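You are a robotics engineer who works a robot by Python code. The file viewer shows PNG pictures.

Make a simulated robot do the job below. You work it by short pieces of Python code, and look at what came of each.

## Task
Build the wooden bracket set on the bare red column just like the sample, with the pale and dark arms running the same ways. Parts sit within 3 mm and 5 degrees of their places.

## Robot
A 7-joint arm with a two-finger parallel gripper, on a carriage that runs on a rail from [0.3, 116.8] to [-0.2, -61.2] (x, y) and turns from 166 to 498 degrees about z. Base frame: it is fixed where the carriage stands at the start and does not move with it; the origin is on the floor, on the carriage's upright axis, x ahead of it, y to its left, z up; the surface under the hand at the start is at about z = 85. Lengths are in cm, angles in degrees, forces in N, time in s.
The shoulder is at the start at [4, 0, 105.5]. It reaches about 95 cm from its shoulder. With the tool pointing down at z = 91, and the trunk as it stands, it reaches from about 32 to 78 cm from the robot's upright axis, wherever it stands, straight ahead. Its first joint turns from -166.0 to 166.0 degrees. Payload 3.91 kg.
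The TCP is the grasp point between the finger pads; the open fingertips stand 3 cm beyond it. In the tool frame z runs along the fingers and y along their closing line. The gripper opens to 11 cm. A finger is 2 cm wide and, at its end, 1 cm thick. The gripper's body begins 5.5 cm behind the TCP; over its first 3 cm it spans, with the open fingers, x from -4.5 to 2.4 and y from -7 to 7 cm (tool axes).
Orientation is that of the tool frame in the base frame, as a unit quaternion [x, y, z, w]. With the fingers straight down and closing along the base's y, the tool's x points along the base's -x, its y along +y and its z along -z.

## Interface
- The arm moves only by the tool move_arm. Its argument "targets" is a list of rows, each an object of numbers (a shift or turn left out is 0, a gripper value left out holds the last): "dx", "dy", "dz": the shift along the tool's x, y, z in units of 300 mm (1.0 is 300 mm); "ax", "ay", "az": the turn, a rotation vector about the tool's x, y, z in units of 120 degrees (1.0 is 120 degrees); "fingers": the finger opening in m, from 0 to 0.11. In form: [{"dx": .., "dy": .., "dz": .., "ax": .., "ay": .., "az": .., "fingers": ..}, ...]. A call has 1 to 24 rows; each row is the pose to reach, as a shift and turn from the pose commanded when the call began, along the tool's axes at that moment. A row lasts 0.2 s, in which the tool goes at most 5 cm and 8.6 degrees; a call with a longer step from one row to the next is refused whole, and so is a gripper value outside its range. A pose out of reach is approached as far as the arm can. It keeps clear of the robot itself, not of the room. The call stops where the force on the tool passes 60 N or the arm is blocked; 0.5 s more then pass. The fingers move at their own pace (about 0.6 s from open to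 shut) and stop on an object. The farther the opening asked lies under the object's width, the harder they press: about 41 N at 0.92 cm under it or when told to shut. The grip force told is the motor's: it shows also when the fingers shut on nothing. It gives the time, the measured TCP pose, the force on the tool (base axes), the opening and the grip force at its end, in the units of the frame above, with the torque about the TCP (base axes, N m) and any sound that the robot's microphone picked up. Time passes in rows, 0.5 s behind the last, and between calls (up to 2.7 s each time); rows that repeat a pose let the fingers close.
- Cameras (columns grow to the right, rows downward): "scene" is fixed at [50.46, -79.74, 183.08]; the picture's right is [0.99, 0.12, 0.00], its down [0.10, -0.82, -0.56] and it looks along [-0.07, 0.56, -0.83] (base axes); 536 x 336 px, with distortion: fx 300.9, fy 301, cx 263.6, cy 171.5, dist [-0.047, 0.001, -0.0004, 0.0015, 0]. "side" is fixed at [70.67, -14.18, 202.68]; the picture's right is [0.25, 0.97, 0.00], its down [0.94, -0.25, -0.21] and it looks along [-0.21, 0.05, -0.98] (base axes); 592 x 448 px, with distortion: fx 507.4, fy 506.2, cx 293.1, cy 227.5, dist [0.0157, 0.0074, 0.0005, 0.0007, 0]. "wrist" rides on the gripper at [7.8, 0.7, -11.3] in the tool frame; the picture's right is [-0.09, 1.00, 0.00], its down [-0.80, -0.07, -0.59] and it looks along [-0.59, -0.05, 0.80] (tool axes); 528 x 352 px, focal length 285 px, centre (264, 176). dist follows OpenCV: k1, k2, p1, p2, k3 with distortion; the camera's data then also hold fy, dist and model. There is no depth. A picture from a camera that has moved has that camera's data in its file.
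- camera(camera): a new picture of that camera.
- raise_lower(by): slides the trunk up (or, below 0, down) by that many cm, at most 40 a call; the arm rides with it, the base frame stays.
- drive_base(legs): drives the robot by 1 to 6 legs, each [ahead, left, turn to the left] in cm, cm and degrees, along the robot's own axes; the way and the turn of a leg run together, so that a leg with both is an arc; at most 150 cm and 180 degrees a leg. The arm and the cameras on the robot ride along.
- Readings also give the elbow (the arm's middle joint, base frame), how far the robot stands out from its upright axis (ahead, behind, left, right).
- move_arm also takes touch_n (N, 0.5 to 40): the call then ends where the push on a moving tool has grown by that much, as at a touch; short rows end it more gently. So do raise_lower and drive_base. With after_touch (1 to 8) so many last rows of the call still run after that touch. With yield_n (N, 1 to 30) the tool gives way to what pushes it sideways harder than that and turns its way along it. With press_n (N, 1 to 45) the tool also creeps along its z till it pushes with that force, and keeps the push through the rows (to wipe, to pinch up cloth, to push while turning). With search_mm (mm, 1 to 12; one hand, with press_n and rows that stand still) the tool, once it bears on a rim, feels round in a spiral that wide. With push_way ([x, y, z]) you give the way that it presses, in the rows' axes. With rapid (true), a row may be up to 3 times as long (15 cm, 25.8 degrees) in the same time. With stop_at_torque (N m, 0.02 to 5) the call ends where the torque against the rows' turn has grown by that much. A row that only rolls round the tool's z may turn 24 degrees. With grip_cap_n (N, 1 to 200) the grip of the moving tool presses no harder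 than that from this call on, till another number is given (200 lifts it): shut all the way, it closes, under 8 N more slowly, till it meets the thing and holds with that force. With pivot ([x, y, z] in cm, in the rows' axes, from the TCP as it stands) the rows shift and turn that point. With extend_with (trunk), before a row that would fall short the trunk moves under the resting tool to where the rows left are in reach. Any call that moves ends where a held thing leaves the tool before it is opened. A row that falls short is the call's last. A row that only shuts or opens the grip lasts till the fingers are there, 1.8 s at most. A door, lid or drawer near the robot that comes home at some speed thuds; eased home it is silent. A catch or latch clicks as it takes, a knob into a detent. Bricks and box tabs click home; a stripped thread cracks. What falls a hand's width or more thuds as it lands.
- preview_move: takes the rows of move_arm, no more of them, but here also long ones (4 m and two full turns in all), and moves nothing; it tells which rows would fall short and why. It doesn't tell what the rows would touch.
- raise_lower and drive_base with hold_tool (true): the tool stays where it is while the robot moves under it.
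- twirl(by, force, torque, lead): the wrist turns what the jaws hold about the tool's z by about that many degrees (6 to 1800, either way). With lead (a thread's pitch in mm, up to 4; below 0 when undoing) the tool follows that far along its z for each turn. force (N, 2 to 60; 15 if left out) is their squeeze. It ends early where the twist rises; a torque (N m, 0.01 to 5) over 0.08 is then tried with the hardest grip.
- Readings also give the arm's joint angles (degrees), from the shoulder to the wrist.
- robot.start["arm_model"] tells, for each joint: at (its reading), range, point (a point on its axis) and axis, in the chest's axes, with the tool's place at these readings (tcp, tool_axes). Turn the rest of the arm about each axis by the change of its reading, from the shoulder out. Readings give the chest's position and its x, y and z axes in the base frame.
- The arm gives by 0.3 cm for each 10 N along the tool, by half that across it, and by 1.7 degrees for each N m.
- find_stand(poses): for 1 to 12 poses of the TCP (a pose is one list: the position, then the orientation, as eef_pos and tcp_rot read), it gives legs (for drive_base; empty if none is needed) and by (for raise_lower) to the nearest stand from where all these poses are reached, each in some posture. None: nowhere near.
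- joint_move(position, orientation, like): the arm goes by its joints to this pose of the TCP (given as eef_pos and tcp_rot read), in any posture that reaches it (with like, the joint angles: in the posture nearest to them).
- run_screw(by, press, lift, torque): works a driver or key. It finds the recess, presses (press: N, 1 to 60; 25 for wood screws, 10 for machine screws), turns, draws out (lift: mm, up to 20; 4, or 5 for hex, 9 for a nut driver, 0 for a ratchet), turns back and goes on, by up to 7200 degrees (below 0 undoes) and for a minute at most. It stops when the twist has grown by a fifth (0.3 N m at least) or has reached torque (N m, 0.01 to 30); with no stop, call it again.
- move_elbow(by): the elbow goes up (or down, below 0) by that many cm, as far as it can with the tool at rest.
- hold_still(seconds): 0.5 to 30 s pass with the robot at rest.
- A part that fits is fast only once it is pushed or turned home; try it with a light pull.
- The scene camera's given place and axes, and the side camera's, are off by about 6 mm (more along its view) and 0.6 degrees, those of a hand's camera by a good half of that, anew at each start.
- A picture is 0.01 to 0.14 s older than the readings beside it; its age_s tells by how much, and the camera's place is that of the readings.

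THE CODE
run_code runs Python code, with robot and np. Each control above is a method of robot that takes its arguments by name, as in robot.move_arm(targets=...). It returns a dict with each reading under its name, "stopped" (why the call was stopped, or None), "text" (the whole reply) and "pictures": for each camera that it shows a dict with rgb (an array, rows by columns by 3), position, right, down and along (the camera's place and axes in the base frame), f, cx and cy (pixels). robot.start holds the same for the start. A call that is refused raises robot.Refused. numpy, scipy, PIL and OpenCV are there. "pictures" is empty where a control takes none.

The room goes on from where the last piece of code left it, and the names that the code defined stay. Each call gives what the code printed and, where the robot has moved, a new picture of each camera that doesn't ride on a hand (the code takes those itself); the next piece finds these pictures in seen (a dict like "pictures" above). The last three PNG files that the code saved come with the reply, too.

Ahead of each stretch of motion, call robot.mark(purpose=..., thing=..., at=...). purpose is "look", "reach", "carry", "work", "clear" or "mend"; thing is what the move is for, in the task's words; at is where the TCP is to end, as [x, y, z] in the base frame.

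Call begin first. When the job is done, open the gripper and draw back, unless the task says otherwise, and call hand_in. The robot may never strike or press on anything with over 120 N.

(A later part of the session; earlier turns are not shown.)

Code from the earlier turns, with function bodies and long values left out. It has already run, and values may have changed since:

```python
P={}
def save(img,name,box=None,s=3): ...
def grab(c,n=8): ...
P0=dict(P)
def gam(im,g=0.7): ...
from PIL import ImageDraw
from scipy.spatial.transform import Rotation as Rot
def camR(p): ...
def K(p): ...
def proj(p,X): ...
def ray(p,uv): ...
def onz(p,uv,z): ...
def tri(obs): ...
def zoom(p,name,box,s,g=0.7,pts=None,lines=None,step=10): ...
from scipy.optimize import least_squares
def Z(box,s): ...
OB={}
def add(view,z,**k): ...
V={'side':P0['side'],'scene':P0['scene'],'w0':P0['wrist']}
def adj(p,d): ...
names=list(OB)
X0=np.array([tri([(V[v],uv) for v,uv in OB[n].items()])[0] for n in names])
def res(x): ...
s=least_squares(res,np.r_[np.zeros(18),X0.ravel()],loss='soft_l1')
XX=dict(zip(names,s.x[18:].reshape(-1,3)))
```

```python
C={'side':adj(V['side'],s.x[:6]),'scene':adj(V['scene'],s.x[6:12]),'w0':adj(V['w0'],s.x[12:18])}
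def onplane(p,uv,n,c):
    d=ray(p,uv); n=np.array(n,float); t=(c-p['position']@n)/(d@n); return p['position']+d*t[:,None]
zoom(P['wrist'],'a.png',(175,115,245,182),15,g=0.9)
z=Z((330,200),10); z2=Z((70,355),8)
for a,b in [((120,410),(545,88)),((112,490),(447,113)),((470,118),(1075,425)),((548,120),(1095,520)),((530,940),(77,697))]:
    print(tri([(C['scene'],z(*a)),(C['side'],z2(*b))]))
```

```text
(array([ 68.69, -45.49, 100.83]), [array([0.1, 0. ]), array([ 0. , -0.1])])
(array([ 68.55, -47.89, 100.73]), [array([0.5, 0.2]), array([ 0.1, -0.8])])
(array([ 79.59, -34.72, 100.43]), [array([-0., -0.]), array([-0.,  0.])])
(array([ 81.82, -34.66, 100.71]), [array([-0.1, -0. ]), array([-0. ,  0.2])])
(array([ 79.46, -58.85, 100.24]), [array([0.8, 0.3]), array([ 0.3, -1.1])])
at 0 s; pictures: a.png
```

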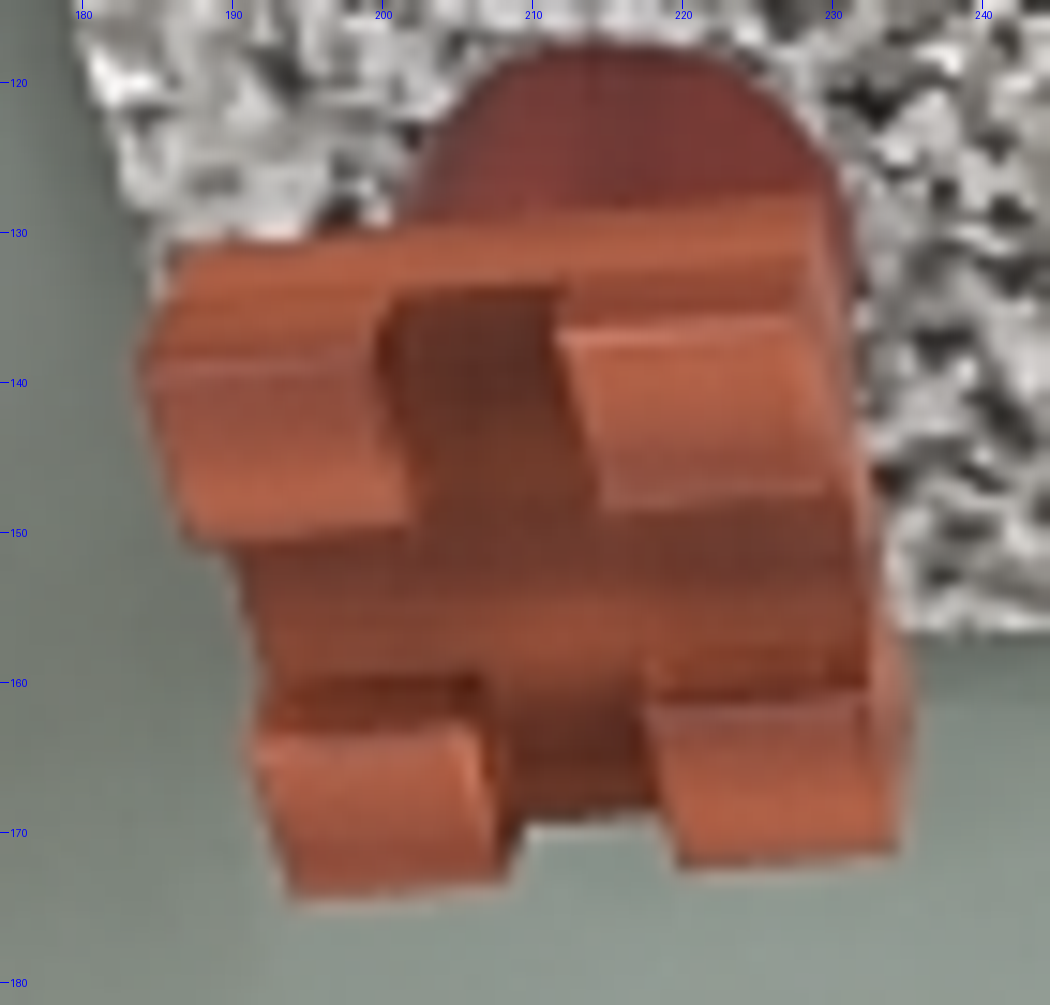

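```python
z=Z((175,115),15); w=C['w0']
for q in [(138,375),(372,357),(410,525),(185,548),(558,337),(795,320),(825,490),(603,508),(252,742),(470,728),(507,882),(290,903),(645,708),(866,693),(897,853),(678,870)]:
    print(q,onz(w,z(*q),94.5)[0])
for q in [(398,300),(562,287),(170,245),(815,195)]: print(q,onplane(w,z(*q),[1,0,0],53.33)[0])
for q in [(527,822),(660,812)]: print(q,onplane(w,z(*q),[1,0,0],60.1)[0])

from scipy.spatial.transform import Slerp
from scipy.interpolate import CubicSpline, PchipInterpolator
def Rdown(psi):
    a=np.radians(psi); x=np.array([np.cos(a),np.sin(a),0]); zz=np.array([0,0,-1.]); return np.c_[x,np.cross(zz,x),zz]
CMD={'p':np.array([40.95,-12.51,121.71]),'psi':180.0,'f':11.0}
def to_rows(samples):
    R0=Rdown(CMD['psi']); rows=[]
    for x,y,zz,psi,f in samples:
        d=R0.T@(np.array([x,y,zz])-CMD['p'])/30
        rows.append(dict(dx=float(d[0]),dy=float(d[1]),dz=float(d[2]),az=float(-(psi-CMD['psi'])/120),fingers=float(np.clip(f/100,0,0.11))))
    return rows
def path(wps,psi=None,f=None,v=4.0,w=7.5,rad=4.0,turn=(0,1),fspan=(0,1),nmin=3):
    """rounded polyline from the commanded pose through wps, eased in and out"""
    pts=[CMD['p']]+[np.array(q,float) for q in wps]
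    dense=[pts[0]]
    for i in range(1,len(pts)-1):
        a,b,c=pts[i-1:i+2]; la=np.linalg.norm(b-a); lc=np.linalg.norm(c-b)
        p0=b+(a-b)/la*min(rad,la/2); p1=b+(c-b)/lc*min(rad,lc/2)
        dense+=[(1-t)**2*p0+2*t*(1-t)*b+t*t*p1 for t in np.linspace(0,1,20)]
    dense.append(pts[-1]); dense=np.array(dense)
    S=np.r_[0,np.cumsum(np.linalg.norm(np.diff(dense,axis=0),axis=1))]
    psi=CMD['psi'] if psi is None else psi; f=CMD['f'] if f is None else f
    def ease(t,a=0.25):
        t=np.clip(t,0,1); vm=1/(1-a)
        return np.where(t<a,vm*t*t/(2*a),np.where(t>1-a,1-vm*(1-t)**2/(2*a),vm*(t-a/2)))
    for n in range(nmin,80):
        t=np.arange(n+1)/n; u=ease(t)
        Q=np.c_[[np.interp(u*S[-1],S,dense[:,k]) for k in range(3)]].T
        ps=CMD['psi']+(psi-CMD['psi'])*ease((t-turn[0])/(turn[1]-turn[0]),0.15)
        ff=CMD['f']+(f-CMD['f'])*np.clip((t-fspan[0])/(fspan[1]-fspan[0]),0,1)
        if np.linalg.norm(np.diff(Q,axis=0),axis=1).max()<=v and np.abs(np.diff(ps)).max()<=w: break
    return np.c_[Q,ps,ff][1:]
LOG=[]
def yaw_of(q):
    R=Rot.from_quat(q).as_matrix(); return np.degrees(np.arctan2(R[1,0],R[0,0]))%360, np.degrees(R[:2,2])
def show(r):
    y,t=yaw_of(r['tcp_rot'])
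    print('t',r['time'],'pos',np.array(r['eef_pos']),'cmd',CMD['p'],'psi %.2f'%y,'tilt',t,'F',np.array(r['contact_force']),'T',np.array(r['ft_torque']),'open',r['opening'],r['finger_force'],'stop',r['stopped'])
def run(samples,**kw):
    samples=np.array(samples)
    for i in range(0,len(samples),24):
        ch=samples[i:i+24]
        r=robot.move_arm(targets=to_rows(ch),**kw); LOG.append(r)
        if r['stopped']:
            CMD['p']=np.array(r['eef_pos'],float); CMD['f']=ch[-1][4]
            y=yaw_of(r['tcp_rot'])[0]
            if abs(ch[-1][3]-CMD['psi'])>0.01: CMD['psi']+=((y-CMD['psi']+180)%360-180)
            show(r); print(r['text']); return r
        CMD['p']=ch[-1][:3].copy(); CMD['psi']=ch[-1][3]; CMD['f']=ch[-1][4]
    show(r); return r
psc=np.mean([XX[k] for k in ['psA','psB','psC','psD']],0)
d=XX['psC']+XX['psD']-XX['psA']-XX['psB']; psa=np.degrees(np.arctan2(d[1],d[0])); print(psc,psa)
def uv2(a): return np.array([np.cos(np.radians(a)),np.sin(np.radians(a)),0])
g=psc+2.1*uv2(psa)
sm=path([[g[0],g[1]+0.5,106],[g[0],g[1],98]],psi=180+psa,f=5.5,rad=6)
print(sm); print(robot.preview_move(targets=to_rows(sm))['text'])
```

```text
(138, 375) [ 53.42 -26.04  94.5 ]
(372, 357) [ 53.43 -23.61  94.5 ]
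(410, 525) [ 55.43 -23.66  94.5 ]
(185, 548) [ 55.49 -26.08  94.5 ]
(558, 337) [ 53.38 -21.67  94.5 ]
(795, 320) [ 53.41 -19.24  94.5 ]
(825, 490) [ 55.41 -19.26  94.5 ]
(603, 508) [ 55.41 -21.6   94.5 ]
(252, 742) [ 57.98 -25.97  94.5 ]
(470, 728) [ 58.01 -23.57  94.5 ]
(507, 882) [ 60.08 -23.6   94.5 ]
(290, 903) [ 60.15 -26.07  94.5 ]
(645, 708) [ 57.93 -21.64  94.5 ]
(866, 693) [ 57.96 -19.23  94.5 ]
(897, 853) [ 60.09 -19.22  94.5 ]
(678, 870) [ 60.1  -21.67  94.5 ]
(398, 300) [ 53.33 -23.49  93.49]
(562, 287) [ 53.33 -21.77  93.5 ]
(170, 245) [ 53.33 -26.29  91.78]
(815, 195) [ 53.33 -19.28  91.87]
(527, 822) [ 60.1  -23.56  93.32]
(660, 812) [ 60.1  -22.03  93.32]
[ 43.46 -30.45  87.79] 25.7387756268008
[[ 41.08 -12.99 121.25 180.83  10.5 ]
 [ 41.46 -14.44 119.87 183.23  10.  ]
 [ 42.1  -16.82 117.61 185.99   9.5 ]
 [ 42.81 -19.48 115.09 188.74   9.  ]
 [ 43.51 -22.13 112.56 191.49   8.5 ]
 [ 44.22 -24.79 110.04 194.25   8.  ]
 [ 44.86 -27.21 107.29 197.     7.5 ]
 [ 45.28 -28.91 104.01 199.75   7.  ]
 [ 45.35 -29.37 100.71 202.5    6.5 ]
 [ 45.35 -29.49  98.68 204.9    6.  ]
 [ 45.35 -29.54  98.   205.74   5.5 ]]
every row is in reach
at 0 s; pictures: scene, side
```

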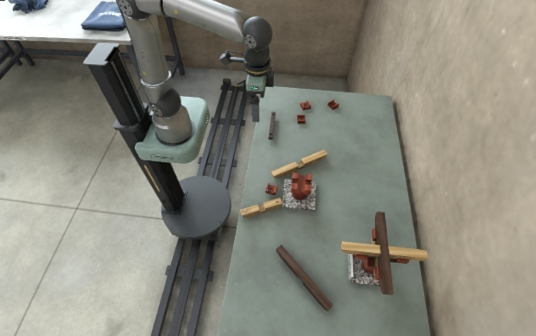

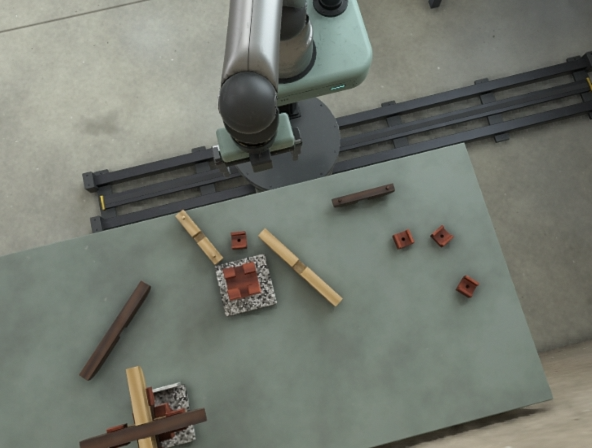

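```python
robot.mark(purpose='reach',thing='short pale arm',at=[float(g[0]),float(g[1]),89.35])
r=run(sm)
W={}; 
def shot(name,n=10):
    p=grab('wrist',n); p['cmd']=(CMD['p'].copy(),CMD['psi']); p['eef']=np.array(LOG[-1]['eef_pos']); p['quat']=np.array(LOG[-1]['tcp_rot']); p['open']=LOG[-1]['opening']
    W[name]=p; return p
W['w0']=dict(P0['wrist'],cmd=(np.array([40.95,-12.51,121.71]),180),eef=np.array(robot.start['eef_pos']),quat=np.array(robot.start['tcp_rot']),open=11)
p=shot('w1')
for k in W:
    q=W[k]; R=Rot.from_quat(q['quat']).as_matrix()
    print(repr(q['eef'].tolist()),q['quat'].tolist(),R.T@(q['position']-q['eef']), Rdown(q['cmd'][1]).T@(q['position']-q['cmd'][0]))
    print(np.round(camR(q)@R,4).tolist()); print(np.round(camR(q)@Rdown(q['cmd'][1]),4).tolist())
zoom(p,'a.png',(0,0,528,280),2.8,g=0.9,pts=proj(p,np.array(list(XX.values()))),step=50)
print(r['text'])
```

```text
t 2.7 pos [ 45.34 -29.38  98.14] cmd [ 45.35 -29.54  98.  ] psi 205.77 tilt [-0.09 -0.14] F [-0.3 -0.1  0.4] T [ 0.03  0.01 -0.03] open 5.53 0.1 stop None
[40.93, -12.49, 121.7] [0.0, 1.0, 0.001, -0.001] [  7.81   0.65 -11.33] [  7.81   0.65 -11.34]
[[-0.0874, 0.9962, 0.0019], [-0.7996, -0.069, -0.5966], [-0.5942, -0.0537, 0.8025]]
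[[-0.0874, 0.9962, 0.0001], [-0.8008, -0.0702, -0.5948], [-0.5926, -0.0521, 0.8038]]
[45.34, -29.38, 98.14] [-0.223, 0.975, -0.001, -0.001] [  7.92   0.53 -11.21] [  7.84   0.69 -11.37]
[[-0.0873, 0.9962, -0.0025], [-0.8014, -0.0717, -0.5938], [-0.5917, -0.0499, 0.8046]]
[[-0.0868, 0.9962, -0.0008], [-0.8029, -0.0704, -0.592], [-0.5898, -0.0508, 0.8059]]
time: 2.7
eef_pos: [45.34, -29.38, 98.14]
tcp_rot: [-0.223, 0.975, -0.001, -0.001]
contact_force: [-0.3, -0.1, 0.4]
ft_torque: [0.03, 0.01, -0.03]
opening: 5.53
finger_force: 0.1
joint angles: [32.4, 26.3, -3.9, 102.1, 2.2, 51.7, -63.1]
elbow: [21.0, -11.23, 137.89]
joints allow a turn about the tool's z of: [280.0, -160.0]
trunk travel left (down, up): [-50.0, 9.0]
robot x, y, heading: [-0.39, -0.19, 0.0]
stands out: [51.2, 20.9, 137.8, 82.2]
chest position: [-0.04, -0.0, 105.44]
chest axes: [[1.0, 0.0, 0.0001], [0.0, 1.0, -0.0001], [-0.0001, 0.0001, 1.0]]
at 3 s; pictures: scene, side, a.png
```

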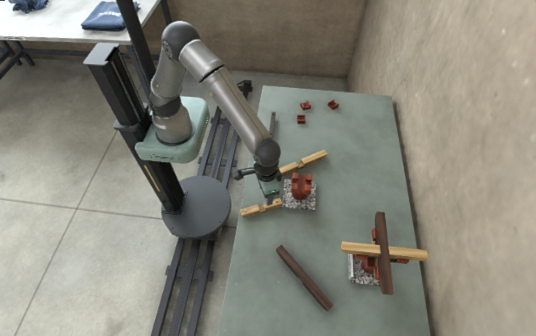

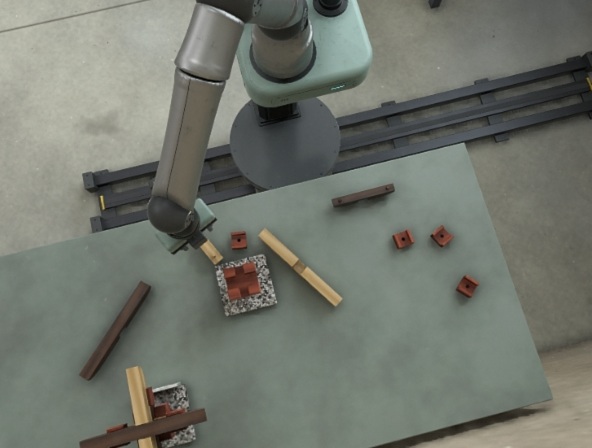

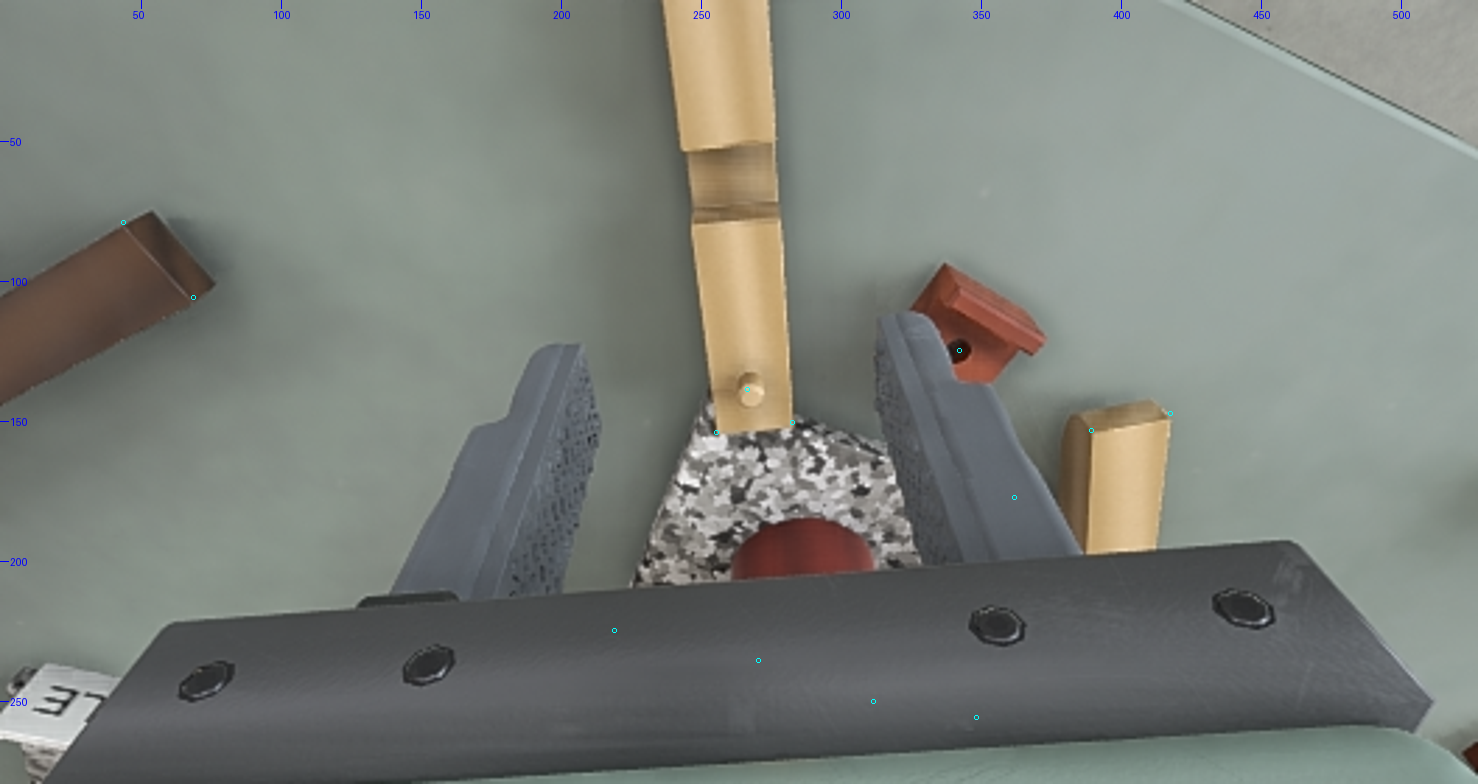

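```python
print({k:v for k,v in robot.camera(camera='wrist').items() if k!='pictures'})
from scipy.ndimage import map_coordinates, gaussian_filter1d
HE_R=camR(W['w0'])@Rdown(180); HE_p=np.array([7.81,0.65,-11.34])
def toolpose(p):
    R=camR(p).T@HE_R; return p['position']-R@HE_p,R
PR={}  # name -> [value, prior mean, prior sigma]
def par(n,v,sg): PR[n]=[float(v),float(v),sg]
for c,sg in [('he',[.2,.2,.3,.25,.25,.25]),('side',[.4,.4,.6,.4,.4,.4]),('scene',[.4,.4,.6,.4,.4,.4])]:
    for i in range(6): par(f'{c}{i}',0,sg[i])
for c,o in [('side',0),('scene',6),('he',12)]:
    for i in range(6): PR[f'{c}{i}'][0]=s.x[o+i]
for n,v,sg in [('Ls',15,.3),('Ll',24,.3),('Wp',2.4,.1),('Wds',1.85,.1),('Wl',2.4,.1),('H',2.9,.2),('Ns',1.95,.15),('Nl',2.5,.15),('pu',5.85,.2),('ph',.7,.2),('pr',.36,.05),
               ('cW',6.8,.2),('cSx',1.95,.15),('cSy',2.5,.15),('cD',1.1,.2),('bL',3.4,.3),('bW',3.9,.3),('bC',2.55,.15),('bE',1.0,.3),('bF',1.2,.3),('br',.43,.06),('du',0,.4),('dv',0,.4),('bias',0,.3)]: par(n,v,sg)
OBJ={}
def newobj(n,kind,x,y,zz,yaw,frame='w',sg=(1,1,.5,5),tilt=0.02):
    OBJ[n]=(kind,frame)
    for k,v,q in zip('xyza',(x,y,zz,yaw),sg): par(n+'.'+k,v,q)
    par(n+'.r',0,tilt if np.isscalar(tilt) else tilt[0]); par(n+'.p',0,tilt if np.isscalar(tilt) else tilt[1])
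UP=(0,0,1);DN=(0,0,-1)
def rect(u0,u1,v0,v1,zz):
    return [((u0,v0,zz),(u1,v0,zz),UP,(0,-1,0)),((u1,v0,zz),(u1,v1,zz),UP,(1,0,0)),((u1,v1,zz),(u0,v1,zz),UP,(0,1,0)),((u0,v1,zz),(u0,v0,zz),UP,(-1,0,0))]
def circ(u,v,zz,r,n=12,sgn=1):
    E=[]
    for i in range(n):
        a=2*np.pi*(i+.5)/n; c,sn=np.cos(a),np.sin(a); h=r*np.pi/n
        E.append(((u+r*c+h*sn,v+r*sn-h*c,zz),(u+r*c-h*sn,v+r*sn+h*c,zz),UP,(sgn*c,sgn*sn,0)))
    return E
def geom(kind,q):
    E=[];B=[]
    if kind in('ps','ds','pl','dl'):
        L=q['Ls']/2 if kind[1]=='s' else q['Ll']/2; w={'ps':q['Wp'],'ds':q['Wds']}.get(kind,q['Wl'])/2; H=q['H']
        if kind[0]=='p':
            N=(q['Ns'] if kind=='ps' else q['Nl'])/2
            E+=rect(-L,-N,-w,w,0)+rect(N,L,-w,w,0)
            B+=[(-L,-N,-w,w,-H/2,0),(N,L,-w,w,-H/2,0),(-L+.7,L-.7,-w,w,-H,-H/2)]
        else:
            E+=rect(-L,L,-w,w,0); B+=[(-L,L,-w,w,-H/2,0),(-L+.7,-1.25,-w,w,-H,-H/2),(1.25,L-.7,-w,w,-H,-H/2)]
        for sg in(-1,1):
            for su in(-1,1): E.append(((su*1.5,sg*w,-H),(su*(L-3.5),sg*w,-H),DN,(0,sg,0)))
        if kind[1]=='s':
            for su in(-1,1):
                E+=circ(su*q['pu'],0,q['ph'],q['pr']); r=q['pr']*.7; B.append((su*q['pu']-r,su*q['pu']+r,-r,r,0,q['ph']))
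    elif kind=='cap':
        c=q['cW']/2;a=q['cSy']/2;b=q['cSx']/2;D=q['cD']
        for u0,u1 in((-c,-a),(a,c)):
            for v0,v1 in((-c,-b),(b,c)): E+=rect(u0,u1,v0,v1,0);B.append((u0,u1,v0,v1,-D,0))
        for sg in(-1,1): E+=[((sg*c,-b,-D),(sg*c,b,-D),UP,(sg,0,0)),((-a,sg*c,-D),(a,sg*c,-D),UP,(0,sg,0))]
        B+=[(-c,c,-c,c,-2.8,-D),(-2.7,2.7,-2.7,2.7,-9,-2.8)]
    elif kind=='blk':  # origin: middle of the channel floor
        l=q['bL']/2;w=q['bW']/2;c=q['bC']/2;h=q['bE']
        E+=rect(-l,l,-w,-c,h)+rect(-l,l,c,w,h)
        for sg in(-1,1):
            E.append(((sg*l,-c,0),(sg*l,c,0),UP,(sg,0,0)))
            for sv in(-1,1): E+=[((sg*l,sv*w,0),(sg*l,sv*w,h),(sg,0,0),(0,sv,0)),((sg*l,sv*c,0),(sg*l,sv*c,h),(sg,0,0),(0,-sv,0))]
        E+=circ(0,0,0,q['br'],sgn=-1)
        B+=[(-l,l,-w,-c,0,h),(-l,l,c,w,0,h),(-l,l,-w,w,-q['bF'],0)]
    return np.array(E,float),np.array(B,float)
VW={}  # view name -> dict(p, cam, objs)
FLIP=np.diag([1.,-1,-1])
def vals(): return {k:v[0] for k,v in PR.items()}
def vcam(vn,q):
    v=VW[vn]; c=v['cam']; d=np.array([q[f'{c}{i}'] for i in range(6)])
    p=adj(v['p'],d)
    if c=='he': p['cx']=p['cx']+q['du']-.25; p['cy']=p['cy']+q['dv']-.25
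    return p
def opose(on,vn,q):
    R=Rot.from_euler('ZYX',[q[on+'.a'],q[on+'.p'],q[on+'.r']],degrees=True).as_matrix(); t=np.array([q[on+'.'+k] for k in 'xyz'])
    if OBJ[on][1]=='t':   # held: frame with x = tool x, z up
        tp,tR=toolpose(VW[vn]['p']); A=tR@FLIP; return A@R,tp+A@t
    if vn is not None and vn+'.0' in q:  # small error of this view's reported pose
        tp,_=toolpose(VW[vn]['p']); d=np.array([q[f'{vn}.{i}'] for i in range(6)]); A=Rot.from_rotvec(np.radians(d[3:])).as_matrix()
        return A@R,tp+A@(t-tp)+d[:3]
    return R,t
def addview(vn,p,cam,objs,noise=(0.02,0.04)):
    VW[vn]=dict(p=p,cam=cam,objs=list(objs),obs={})
    if cam=='he':
        for i in range(6): par(f'{vn}.{i}',0,noise[0] if i<3 else noise[1])
def hidden(X,c,R,t,B,m):
    Xl=(X-t)@R; cl=(c-t)@R; D=cl-Xl; D=D/np.linalg.norm(D,axis=1)[:,None]+1e-12; h=np.zeros(len(X),bool)
    for b in B:
        lo=(b[0::2]-m-Xl)/D; hi=(b[1::2]+m-Xl)/D
        t0=np.minimum(lo,hi).max(1); t1=np.maximum(lo,hi).min(1); h|=(t1>np.maximum(t0,0.02))
    return h
def samples(vn,on,q,sp=2.0):
    v=VW[vn]; p=vcam(vn,q); E,_=geom(OBJ[on][0],q); R,t=opose(on,vn,q)
    A=E[:,0]@R.T+t; Bp=E[:,1]@R.T+t; a=proj(p,A); b=proj(p,Bp); ei=[];tt=[]
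    for i in range(len(E)):
        if min((A[i]-p['position'])@p['along'],(Bp[i]-p['position'])@p['along'])<1: continue
        l=np.linalg.norm(a[i]-b[i]); l3=np.linalg.norm(A[i]-Bp[i])
        if l3<0.3: ts=[.5] if l>1.1 else []
        elif l<5: continue
        else: ts=np.linspace(2.2/l,1-2.2/l,min(40,max(1,int((l-4)/sp)+1)))
        ei+=[i]*len(ts); tt+=list(ts)
    if not ei: return None
    ei=np.array(ei);tt=np.array(tt); X=A[ei]+(Bp-A)[ei]*tt[:,None]; uv=proj(p,X)
    Hh,Ww=p['rgb'].shape[:2]; ok=(uv[:,0]>5)&(uv[:,0]<Ww-6)&(uv[:,1]>5)&(uv[:,1]<Hh-6)
    for o2 in v['objs']:
        R2,t2=opose(o2,vn,q); ok&=~hidden(X,p['position'],R2,t2,geom(OBJ[o2][0],q)[1],-0.02 if o2==on else 0.12)
    if v['cam']=='he':
        tp,tR=toolpose(v['p']); o=v['p']['open']/2
        FB=np.array([(-1,1,o,o+1.15,-6,3),(-1,1,-o-1.15,-o,-6,3),(-1.2,1.2,o,o+1.9,-6,-.2),(-1.2,1.2,-o-1.9,-o,-6,-.2)])
        ok&=~hidden(X,p['position'],tR,tp,FB,0.2); ok&=uv[:,1]<220-0.073*uv[:,0]
    dv=p['position']-X; f1=((E[ei,2]@R.T)*dv).sum(1)>0; f2=((E[ei,3]@R.T)*dv).sum(1)>0
    ok&=f1|f2
    d=(b-a)[ei]; n=np.c_[-d[:,1],d[:,0]]; n/=np.linalg.norm(n,axis=1)[:,None]+1e-9
    out=proj(p,X+0.01*(E[ei,2]+E[ei,3])@R.T)-uv; n*=np.where((out*n).sum(1)<0,-1,1)[:,None]
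    return dict(ei=ei[ok],t=tt[ok],uv=uv[ok],n=n[ok],sil=(f1^f2)[ok])
def measure(vn,rng=2.0,thr=5,objs=None):
    q=vals(); v=VW[vn]; img=v['p']['rgb']
    for on in (objs or v['objs']):
        S=samples(vn,on,q); v['obs'].pop(on,None)
        if S is None or len(S['ei'])==0 or on in v.get('skip',[]): continue
        o=np.arange(-rng-2,rng+2.01,0.1); pts=S['uv'][:,None]+o[None,:,None]*S['n'][:,None]
        pr=np.stack([map_coordinates(img[...,c],[pts[...,1],pts[...,0]],order=1,mode='nearest') for c in range(3)],-1)
        G=np.linalg.norm(gaussian_filter1d(pr,5,axis=1,order=1),axis=2)*10
        Gw=G*np.exp(-.5*(o/(rng*1.0))**2); pk=np.zeros_like(G,bool); pk[:,1:-1]=(G[:,1:-1]>G[:,:-2])&(G[:,1:-1]>=G[:,2:]); pk&=(np.abs(o)<=rng)
        k=(Gw*pk).argmax(1); gm=(G*pk)[np.arange(len(k)),k]; ok=gm>thr
        wt=np.clip(gm/25,.3,1)*np.where(S['sil'],1,.45)
        if ok.sum(): v['obs'][on]=dict(ei=S['ei'][ok],t=S['t'][ok],n=S['n'][ok],uv=(S['uv']+o[k][:,None]*S['n'])[ok],w=wt[ok],sil=S['sil'][ok])
def resid(vn,on,q):
    O=VW[vn]['obs'][on]; p=vcam(vn,q); E,_=geom(OBJ[on][0],q); R,t=opose(on,vn,q)
    X=(E[O['ei'],0]*(1-O['t'][:,None])+E[O['ei'],1]*O['t'][:,None])@R.T+t
    return (((proj(p,X)-O['uv'])*O['n']).sum(1)+q['bias']*O['sil'])
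class Rec(dict):
    def __getitem__(s_,k): s_.used.add(k); return dict.__getitem__(s_,k)
COV={}
def solve(free=None,views=None,it=3):
    free=[k for k in PR if free is None or any(k.startswith(f) for f in free)]; ix={k:i for i,k in enumerate(free)}
    for _ in range(it):
        q=vals(); Hs=np.diag([1/PR[k][2]**2 for k in free]); gr=np.array([(PR[k][0]-PR[k][1])/PR[k][2]**2 for k in free])
        for vn in (views or VW):
            for on,O in VW[vn]['obs'].items():
                qq=Rec(q); qq.used=set(); r0=resid(vn,on,qq); ks=[k for k in qq.used if k in ix]
                if not ks: continue
                J=[]
                for k in ks: q[k]+=1e-3; J.append((resid(vn,on,q)-r0)/1e-3); q[k]-=1e-3
                J=np.array(J).T; w=(O['w']/0.7)**2/(1+(r0/0.5)**2); ii=[ix[k] for k in ks]
                if VW[vn]['cam']!='he': w=w*0.4
                Hs[np.ix_(ii,ii)]+=J.T@(J*w[:,None]); gr[ii]+=J.T@(w*r0)
        dx=-np.linalg.solve(Hs,gr)
        for k,d in zip(free,dx): PR[k][0]+=d
    COV.update(zip(free,np.sqrt(np.diag(np.linalg.inv(Hs)))))
def overlay(vn,name,box,sc,g=0.8):
    q=vals(); im=zoom(VW[vn]['p'],None,box,sc,g=g,step=20); d=ImageDraw.Draw(im)
    for on in VW[vn]['objs']:
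        S=samples(vn,on,q,sp=1.5)
        if S is None: continue
        for u,v in S['uv']:
            x,y=(u+.5-box[0])*sc,(v+.5-box[1])*sc; d.ellipse([x-1,y-1,x+1,y+1],fill='cyan')
    im.save(name)
def pshow(*pre):
    for f in pre: print(' '.join(f'{k}={PR[k][0]:.2f}({COV.get(k,0):.2f})' for k in PR if k.startswith(f) and PR[k][2]>0.021))
DIM=['Ls','Ll','Wp','Wds','Wl','H','Ns','Nl','pu','ph','pr','cW','cSx','cSy','cD','bL','bW','bC','bE','br','du','dv','bias']
def dshow(): print(' '.join(f'{k}={PR[k][0]:.2f}' for k in DIM))
newobj('cap','cap',56.74,-22.63,94.5,0)
newobj('ps0','ps',43.46,-30.45,87.75,25.7); newobj('ds0','ds',43.15,9.35,87.5,90.7); newobj('pl0','pl',56,-9.52,87.6,33); newobj('dl0','dl',59.43,-52.95,87.9,135)
for n,a in [('b1',80),('b2',8),('b3',120),('b4',45)]: newobj(n+'0','blk',*XX[n],a)
NOW=['cap','ps0','ds0','pl0','dl0','b10','b20','b30','b40']
addview('side0',P0['side'],'side',NOW); addview('scene0',P0['scene'],'scene',NOW); addview('w0',W['w0'],'he',NOW); addview('w1',W['w1'],'he',NOW)
import time; t0=time.time()
for rng in (2,1.5,1.2,1.2):
    for vn in VW: measure(vn,rng)
    solve()
print(time.time()-t0); pshow('he','side','scene',*[n+'.' for n in NOW]); dshow()
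overlay('w0','a.png',(20,0,500,210),3.2); overlay('w1','b.png',(200,0,430,200),6); overlay('side0','c.png',(160,170,490,330),4.5)
```

```text
{'stopped': None, 'text': 'taken', 'taken': ''}
1.620227336883545
he0=0.00(0.14) he1=-0.01(0.13) he2=0.07(0.17) he3=-0.13(0.13) he4=0.02(0.12) he5=-0.19(0.15)
side0=0.00(0.31) side1=0.05(0.34) side2=-0.24(0.29) side3=0.30(0.17) side4=0.35(0.16) side5=0.30(0.16)
scene0=0.01(0.34) scene1=0.02(0.33) scene2=0.18(0.42) scene3=-0.07(0.17) scene4=0.08(0.18) scene5=0.06(0.21)
cap.x=56.69(0.13) cap.y=-22.57(0.13) cap.z=94.49(0.17) cap.a=-0.14(0.46)
ps0.x=43.44(0.14) ps0.y=-30.41(0.13) ps0.z=87.89(0.16) ps0.a=25.77(0.18)
ds0.x=43.14(0.17) ds0.y=9.40(0.16) ds0.z=87.52(0.19) ds0.a=90.84(0.25)
pl0.x=55.97(0.14) pl0.y=-9.53(0.13) pl0.z=87.80(0.15) pl0.a=33.22(0.19)
dl0.x=59.43(0.17) dl0.y=-52.84(0.15) dl0.z=87.93(0.20) dl0.a=135.11(0.19)
b10.x=46.20(0.14) b10.y=-21.72(0.14) b10.z=85.99(0.16) b10.a=80.68(0.79)
b20.x=55.48(0.19) b20.y=15.73(0.18) b20.z=85.77(0.24) b20.a=8.17(1.78)
b30.x=56.96(0.20) b30.y=24.59(0.19) b30.z=85.82(0.21) b30.a=117.38(1.82)
b40.x=69.72(0.22) b40.y=26.75(0.21) b40.z=85.65(0.38) b40.a=43.36(2.74)
Ls=15.02 Ll=24.05 Wp=2.42 Wds=1.84 Wl=2.40 H=2.94 Ns=1.88 Nl=2.54 pu=5.81 ph=0.75 pr=0.36 cW=6.84 cSx=1.97 cSy=2.52 cD=1.14 bL=3.43 bW=3.78 bC=2.55 bE=0.92 br=0.39 du=0.02 dv=0.05 bias=-0.05
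at 3 s; pictures: a.png, b.png, c.png
```

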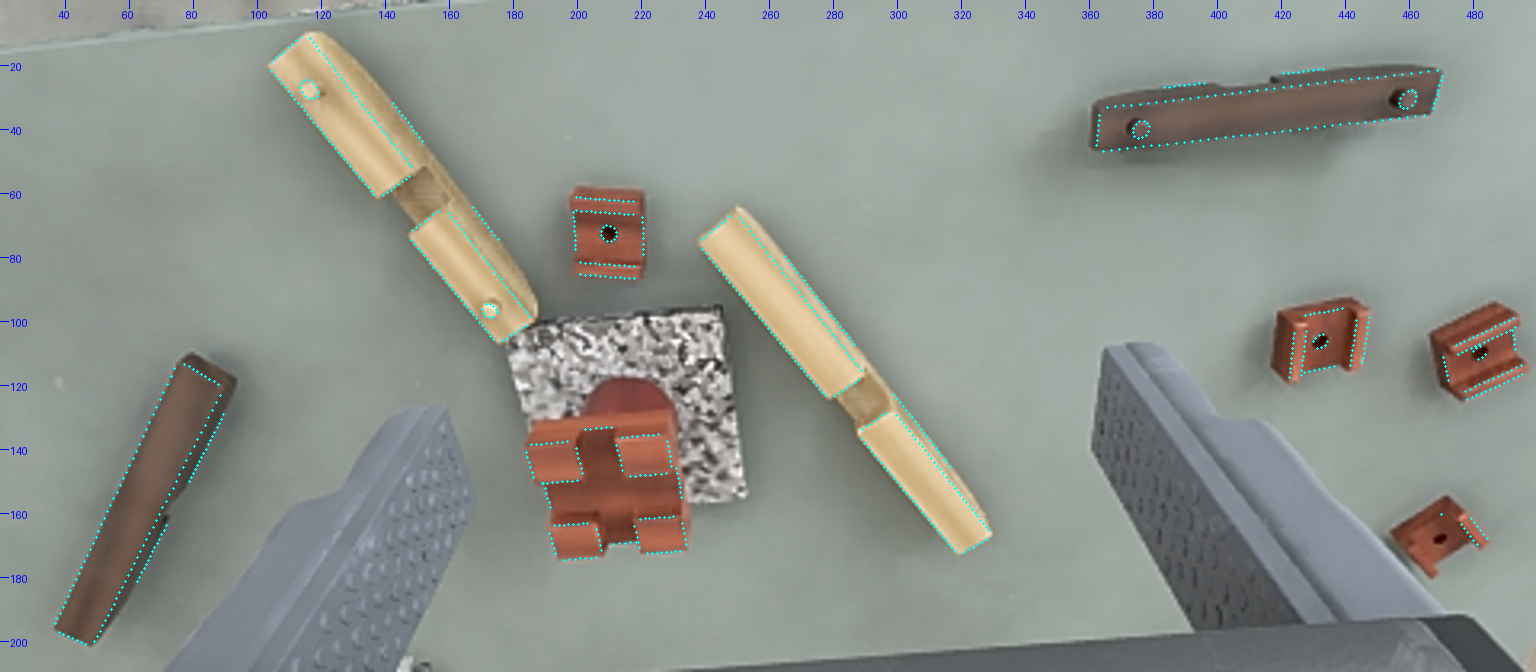

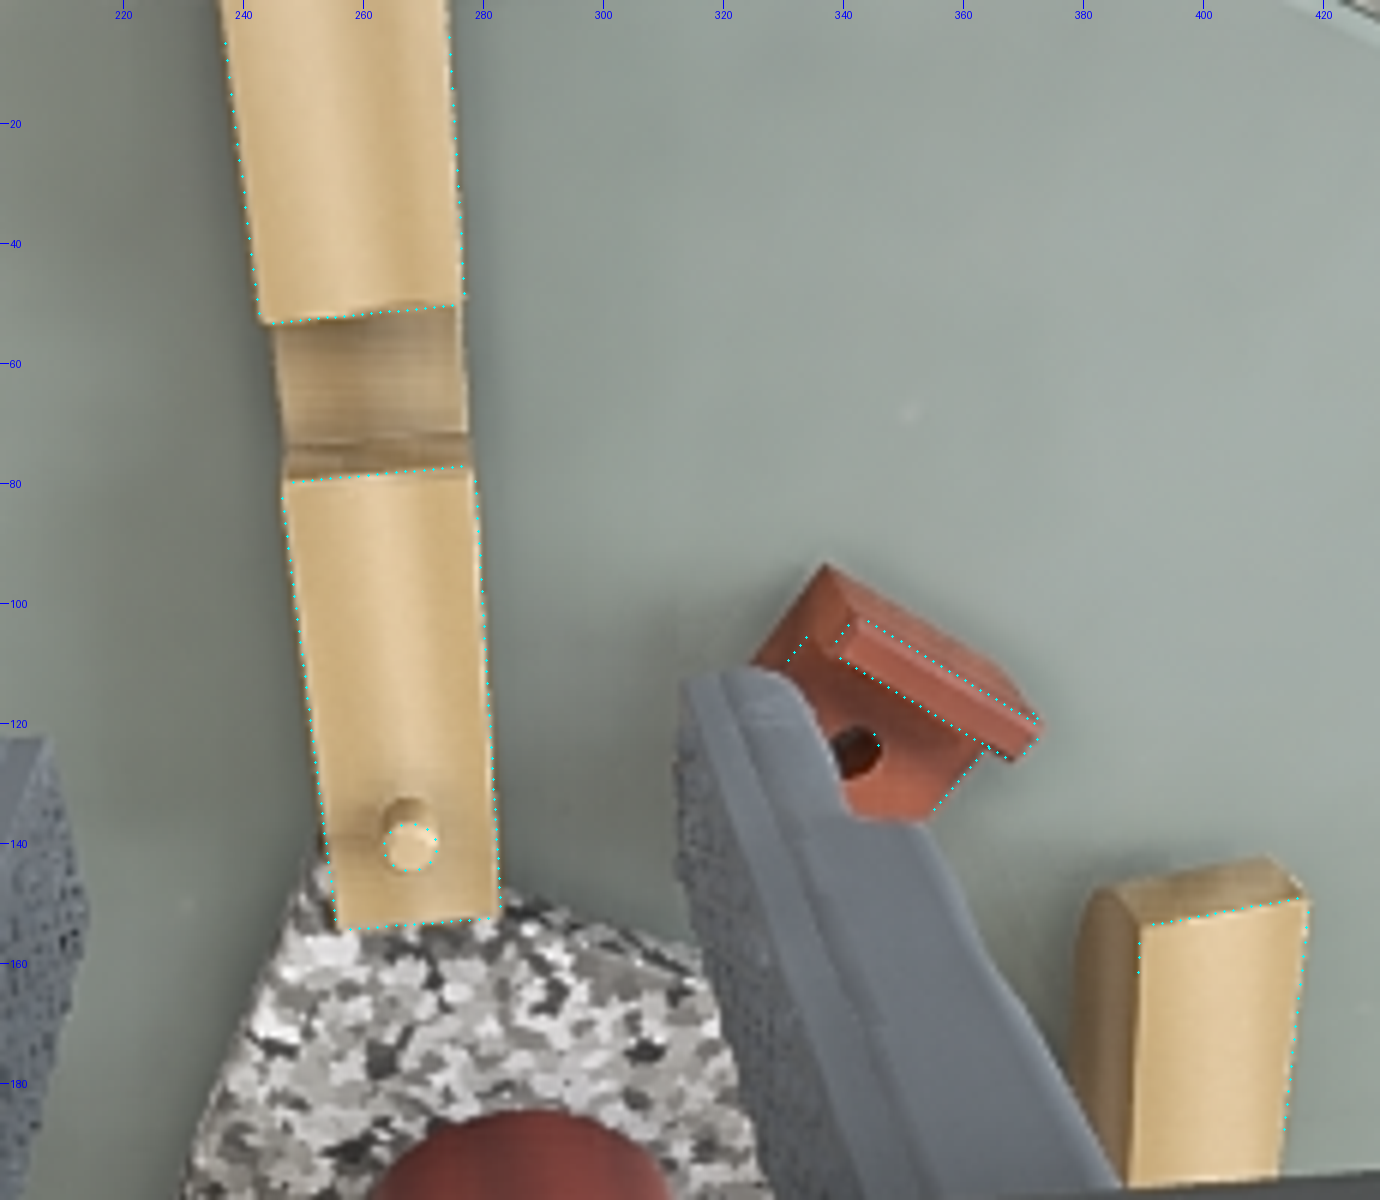

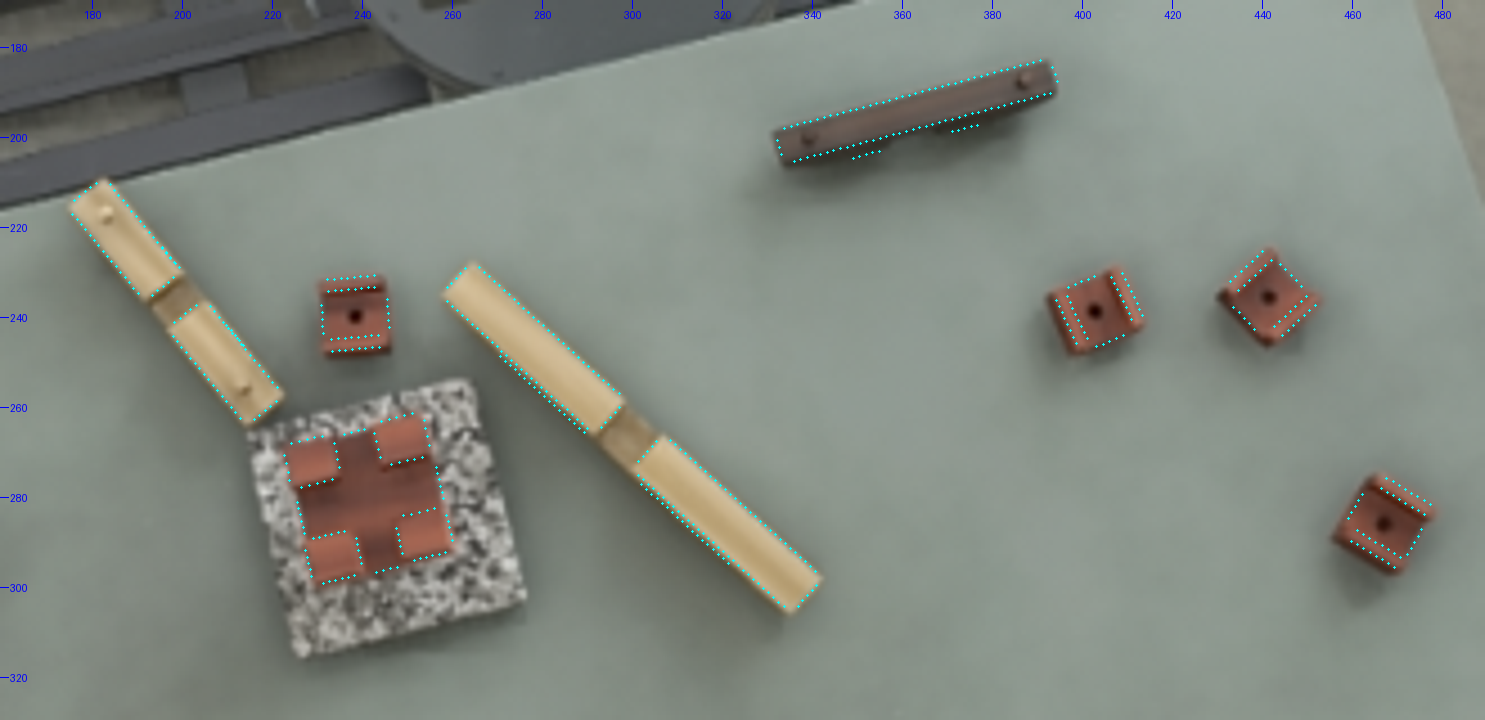

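```python
TIES=[]
def solve(free=None,views=None,it=3):
    free=[k for k in PR if free is None or any(k.startswith(f) for f in free)]; ix={k:i for i,k in enumerate(free)}
    for _ in range(it):
        q=vals(); Hs=np.diag([1/PR[k][2]**2 for k in free]); gr=np.array([(PR[k][0]-PR[k][1])/PR[k][2]**2 for k in free])
        for co,tg,sg in TIES:
            r0=sum(c*q[k] for k,c in co.items())-tg; J=np.zeros(len(free))
            for k,c in co.items():
                if k in ix: J[ix[k]]=c
            Hs+=np.outer(J,J)/sg**2; gr+=J*r0/sg**2
        for vn in (views or VW):
            for on,O in VW[vn]['obs'].items():
                qq=Rec(q); qq.used=set(); r0=resid(vn,on,qq); ks=[k for k in qq.used if k in ix]
                if not ks: continue
                J=[]
                for k in ks: q[k]+=1e-3; J.append((resid(vn,on,q)-r0)/1e-3); q[k]-=1e-3
                J=np.array(J).T; w=(O['w']/0.7)**2/(1+(r0/0.5)**2); ii=[ix[k] for k in ks]
                if VW[vn]['cam']!='he': w=w*0.4
                Hs[np.ix_(ii,ii)]+=J.T@(J*w[:,None]); gr[ii]+=J.T@(w*r0)
        dx=-np.linalg.solve(Hs,gr)
        for k,d in zip(free,dx): PR[k][0]+=d
    COV.update(zip(free,np.sqrt(np.diag(np.linalg.inv(Hs)))))
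for a in ['ds0','pl0','dl0']: TIES.append(({a+'.z':1,'ps0.z':-1},0,.01))
for a in ['b20','b30','b40']: TIES.append(({a+'.z':1,'b10.z':-1},0,.01))
def refit(rngs=(1.2,1.2),views=None):
    for rng in rngs:
        for vn in (views or VW): measure(vn,rng)
        solve(it=2)
refit((1.2,1.2,1.2)); pshow('he','side','scene',*[n+'.' for n in NOW]); dshow()
# finger tips as a check on the hand camera
zoom(W['w1'],'a.png',(180,100,345,175),9,g=0.8)
```

```text
he0=0.01(0.14) he1=-0.01(0.13) he2=0.15(0.16) he3=-0.14(0.13) he4=-0.05(0.11) he5=-0.28(0.14)
side0=0.02(0.31) side1=0.08(0.34) side2=-0.17(0.26) side3=0.29(0.17) side4=0.33(0.16) side5=0.36(0.16)
scene0=0.02(0.34) scene1=0.02(0.33) scene2=0.13(0.40) scene3=-0.06(0.17) scene4=0.07(0.18) scene5=0.09(0.21)
cap.x=56.72(0.12) cap.y=-22.50(0.12) cap.z=94.43(0.16) cap.a=-0.21(0.46)
ps0.x=43.49(0.13) ps0.y=-30.34(0.13) ps0.z=87.75(0.14) ps0.a=25.75(0.18)
ds0.x=43.15(0.16) ds0.y=9.33(0.14) ds0.z=87.75(0.14) ds0.a=90.82(0.24)
pl0.x=56.01(0.13) pl0.y=-9.46(0.11) pl0.z=87.75(0.14) pl0.a=33.21(0.19)
dl0.x=59.50(0.14) dl0.y=-52.82(0.15) dl0.z=87.75(0.14) dl0.a=135.12(0.19)
b10.x=46.24(0.13) b10.y=-21.64(0.12) b10.z=85.91(0.15) b10.a=80.61(0.79)
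b20.x=55.48(0.18) b20.y=15.71(0.13) b20.z=85.91(0.15) b20.a=8.08(1.76)
b30.x=56.97(0.19) b30.y=24.59(0.14) b30.z=85.91(0.15) b30.a=117.24(1.82)
b40.x=69.72(0.21) b40.y=26.70(0.17) b40.z=85.91(0.15) b40.a=43.65(2.74)
Ls=15.04 Ll=24.04 Wp=2.43 Wds=1.83 Wl=2.40 H=2.94 Ns=1.88 Nl=2.53 pu=5.81 ph=0.76 pr=0.36 cW=6.84 cSx=1.96 cSy=2.52 cD=1.14 bL=3.43 bW=3.77 bC=2.55 bE=0.93 br=0.39 du=0.03 dv=0.09 bias=-0.05
at 3 s; pictures: a.png
```

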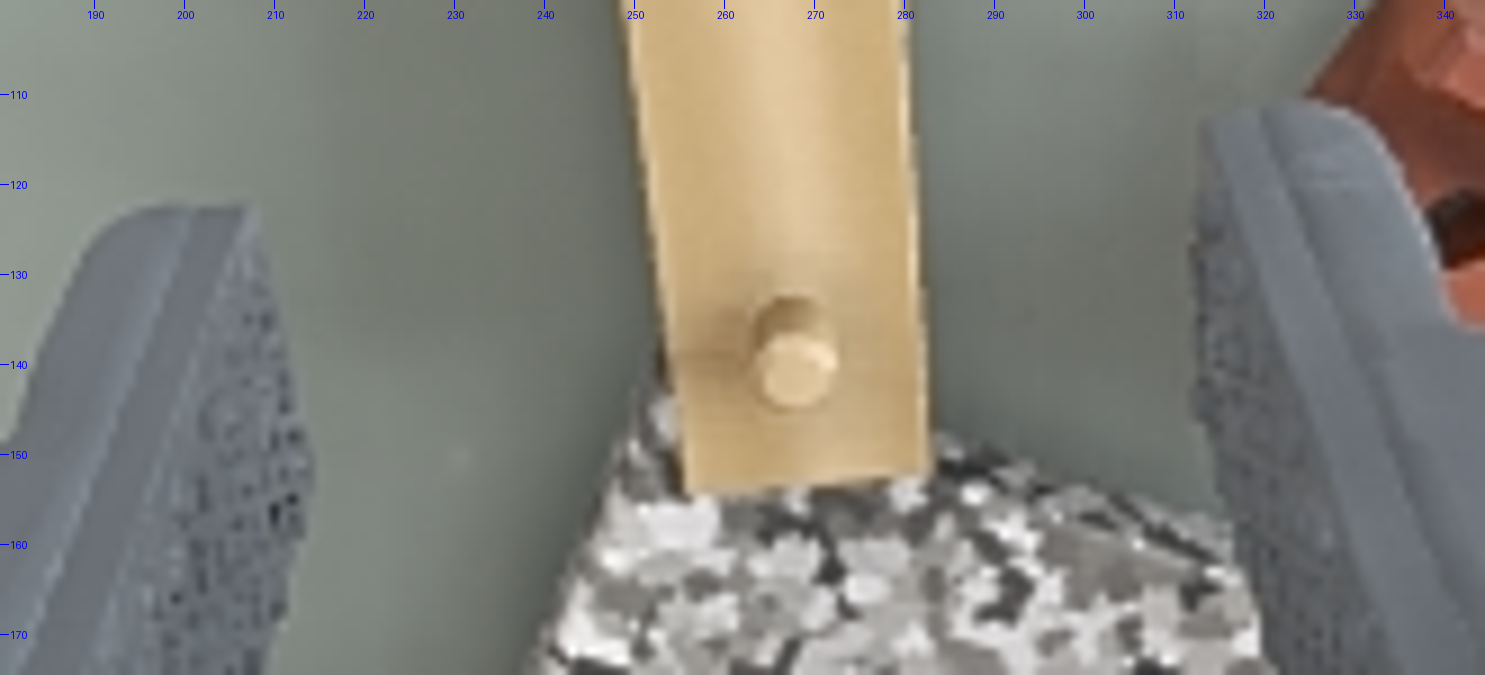

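```python
def intool(vn):
    p=vcam(vn,vals()); tp,tR=toolpose(VW[vn]['p']); p=dict(p); p['position']=tR.T@(p['position']-tp)
    p['right'],p['down'],p['along']=camR(p)@tR; return p
pt=intool('w1'); z=Z((180,100),9)
for q in [(250,203),(1203,117),(316,470),(1190,405)]: print(onz(pt,z(*q),3.0)[0])
for q in [Z((95,0),6)(387,762),Z((345,10),7)(140,692),Z((95,0),6)(445,940),Z((345,10),7)(112,912)]: print(onz(pt,q,3.0)[0])
```

```text
[ 1.2  -2.98  3.  ]
[1.23 2.75 3.  ]
[-0.7  -2.95  3.  ]
[-0.74  2.69  3.  ]
[ 1.18 -5.67  3.  ]
[1.21 5.45 3.  ]
[-0.75 -5.7   3.  ]
[-0.68  5.45  3.  ]
at 3 s; pictures: none, as the robot has not moved
```

```python
TIP=[z(*q) for q in [(250,203),(1203,117),(316,470),(1190,405)]]+[Z((95,0),6)(387,762),Z((345,10),7)(140,692),Z((95,0),6)(445,940),Z((345,10),7)(112,912)]
def tipf(): return onz(intool('w1'),TIP,3.0).mean(0)
ks=[f'he{i}' for i in range(6)]+['du','dv']; f0=tipf(); J={}
for k in ks:
    PR[k][0]+=1e-3; J[k]=(tipf()-f0)/1e-3; PR[k][0]-=1e-3
for ax,sg in((0,.1),(1,.025)):
    TIES.append(({k:J[k][ax] for k in ks},sum(J[k][ax]*PR[k][0] for k in ks)-f0[ax],sg))
refit(); print(tipf()); pshow('he',*[n+'.' for n in NOW]); dshow()
def pos(n): return np.array([PR[n+'.'+k][0] for k in 'xyz'])
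def ang(n): return PR[n+'.a'][0]
g=pos('ps0')+2.1*uv2(ang('ps0'))+[0,0,3-1.4]; print(g)
robot.mark(purpose='reach',thing='short pale arm',at=g.tolist())
sm=path([g],psi=180+ang('ps0'),f=4.0,v=2.5)
r=run(sm)
p=shot('w2'); addview('w2',p,'he',NOW); measure('w2',2.5); solve(); refit(); pshow('he','ps0.','cap.','w2'); dshow(); print(toolpose(p))
overlay('w2','a.png',(120,0,480,220),4)
```

```text
[ 0.08 -0.    3.  ]
he0=0.13(0.04) he1=0.14(0.08) he2=0.19(0.16) he3=-0.21(0.12) he4=-0.04(0.10) he5=-0.35(0.13)
cap.x=56.78(0.09) cap.y=-22.37(0.06) cap.z=94.48(0.15) cap.a=-0.27(0.46)
ps0.x=43.55(0.09) ps0.y=-30.18(0.05) ps0.z=87.81(0.13) ps0.a=25.70(0.17)
ds0.x=43.26(0.14) ds0.y=9.47(0.08) ds0.z=87.81(0.13) ds0.a=90.75(0.23)
pl0.x=56.08(0.10) pl0.y=-9.33(0.06) pl0.z=87.81(0.13) pl0.a=33.15(0.18)
dl0.x=59.51(0.10) dl0.y=-52.64(0.10) dl0.z=87.81(0.13) dl0.a=135.08(0.19)
b10.x=46.30(0.09) b10.y=-21.49(0.05) b10.z=85.97(0.14) b10.a=80.50(0.79)
b20.x=55.58(0.16) b20.y=15.82(0.09) b20.z=85.97(0.14) b20.a=8.19(1.76)
b30.x=57.09(0.18) b30.y=24.70(0.11) b30.z=85.97(0.14) b30.a=117.19(1.82)
b40.x=69.82(0.20) b40.y=26.79(0.15) b40.z=85.97(0.14) b40.a=43.67(2.76)
Ls=15.02 Ll=24.00 Wp=2.42 Wds=1.83 Wl=2.40 H=2.94 Ns=1.88 Nl=2.53 pu=5.81 ph=0.76 pr=0.36 cW=6.83 cSx=1.97 cSy=2.51 cD=1.14 bL=3.43 bW=3.77 bC=2.55 bE=0.93 br=0.39 du=-0.01 dv=0.15 bias=-0.04
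[ 45.45 -29.27  89.41]
t 4.1 pos [ 45.49 -29.13  89.39] cmd [ 45.45 -29.27  89.41] psi 205.65 tilt [-0.14  0.09] F [ 0.4 -0.2  0. ] T [ 0.02  0.04 -0.02] open 4.08 0.0 stop None
he0=0.13(0.04) he1=0.15(0.08) he2=0.17(0.15) he3=-0.23(0.10) he4=-0.05(0.10) he5=-0.34(0.13)
ps0.x=43.54(0.08) ps0.y=-30.18(0.04) ps0.z=87.79(0.13) ps0.a=25.67(0.15)
cap.x=56.77(0.09) cap.y=-22.36(0.06) cap.z=94.47(0.15) cap.a=-0.31(0.46)
w2.3=0.00(0.04) w2.4=-0.00(0.04) w2.5=-0.02(0.04)
Ls=15.04 Ll=24.00 Wp=2.42 Wds=1.83 Wl=2.40 H=2.92 Ns=1.88 Nl=2.53 pu=5.81 ph=0.77 pr=0.36 cW=6.83 cSx=1.97 cSy=2.52 cD=1.15 bL=3.40 bW=3.76 bC=2.54 bE=0.90 br=0.40 du=-0.07 dv=0.16 bias=-0.01
(array([ 45.42, -29.31,  89.34]), array([[-0.9 , -0.43, -0.  ],
       [-0.43,  0.9 ,  0.  ],
       [ 0.  ,  0.  , -1.  ]]))
at 4 s; pictures: scene, side, a.png
```

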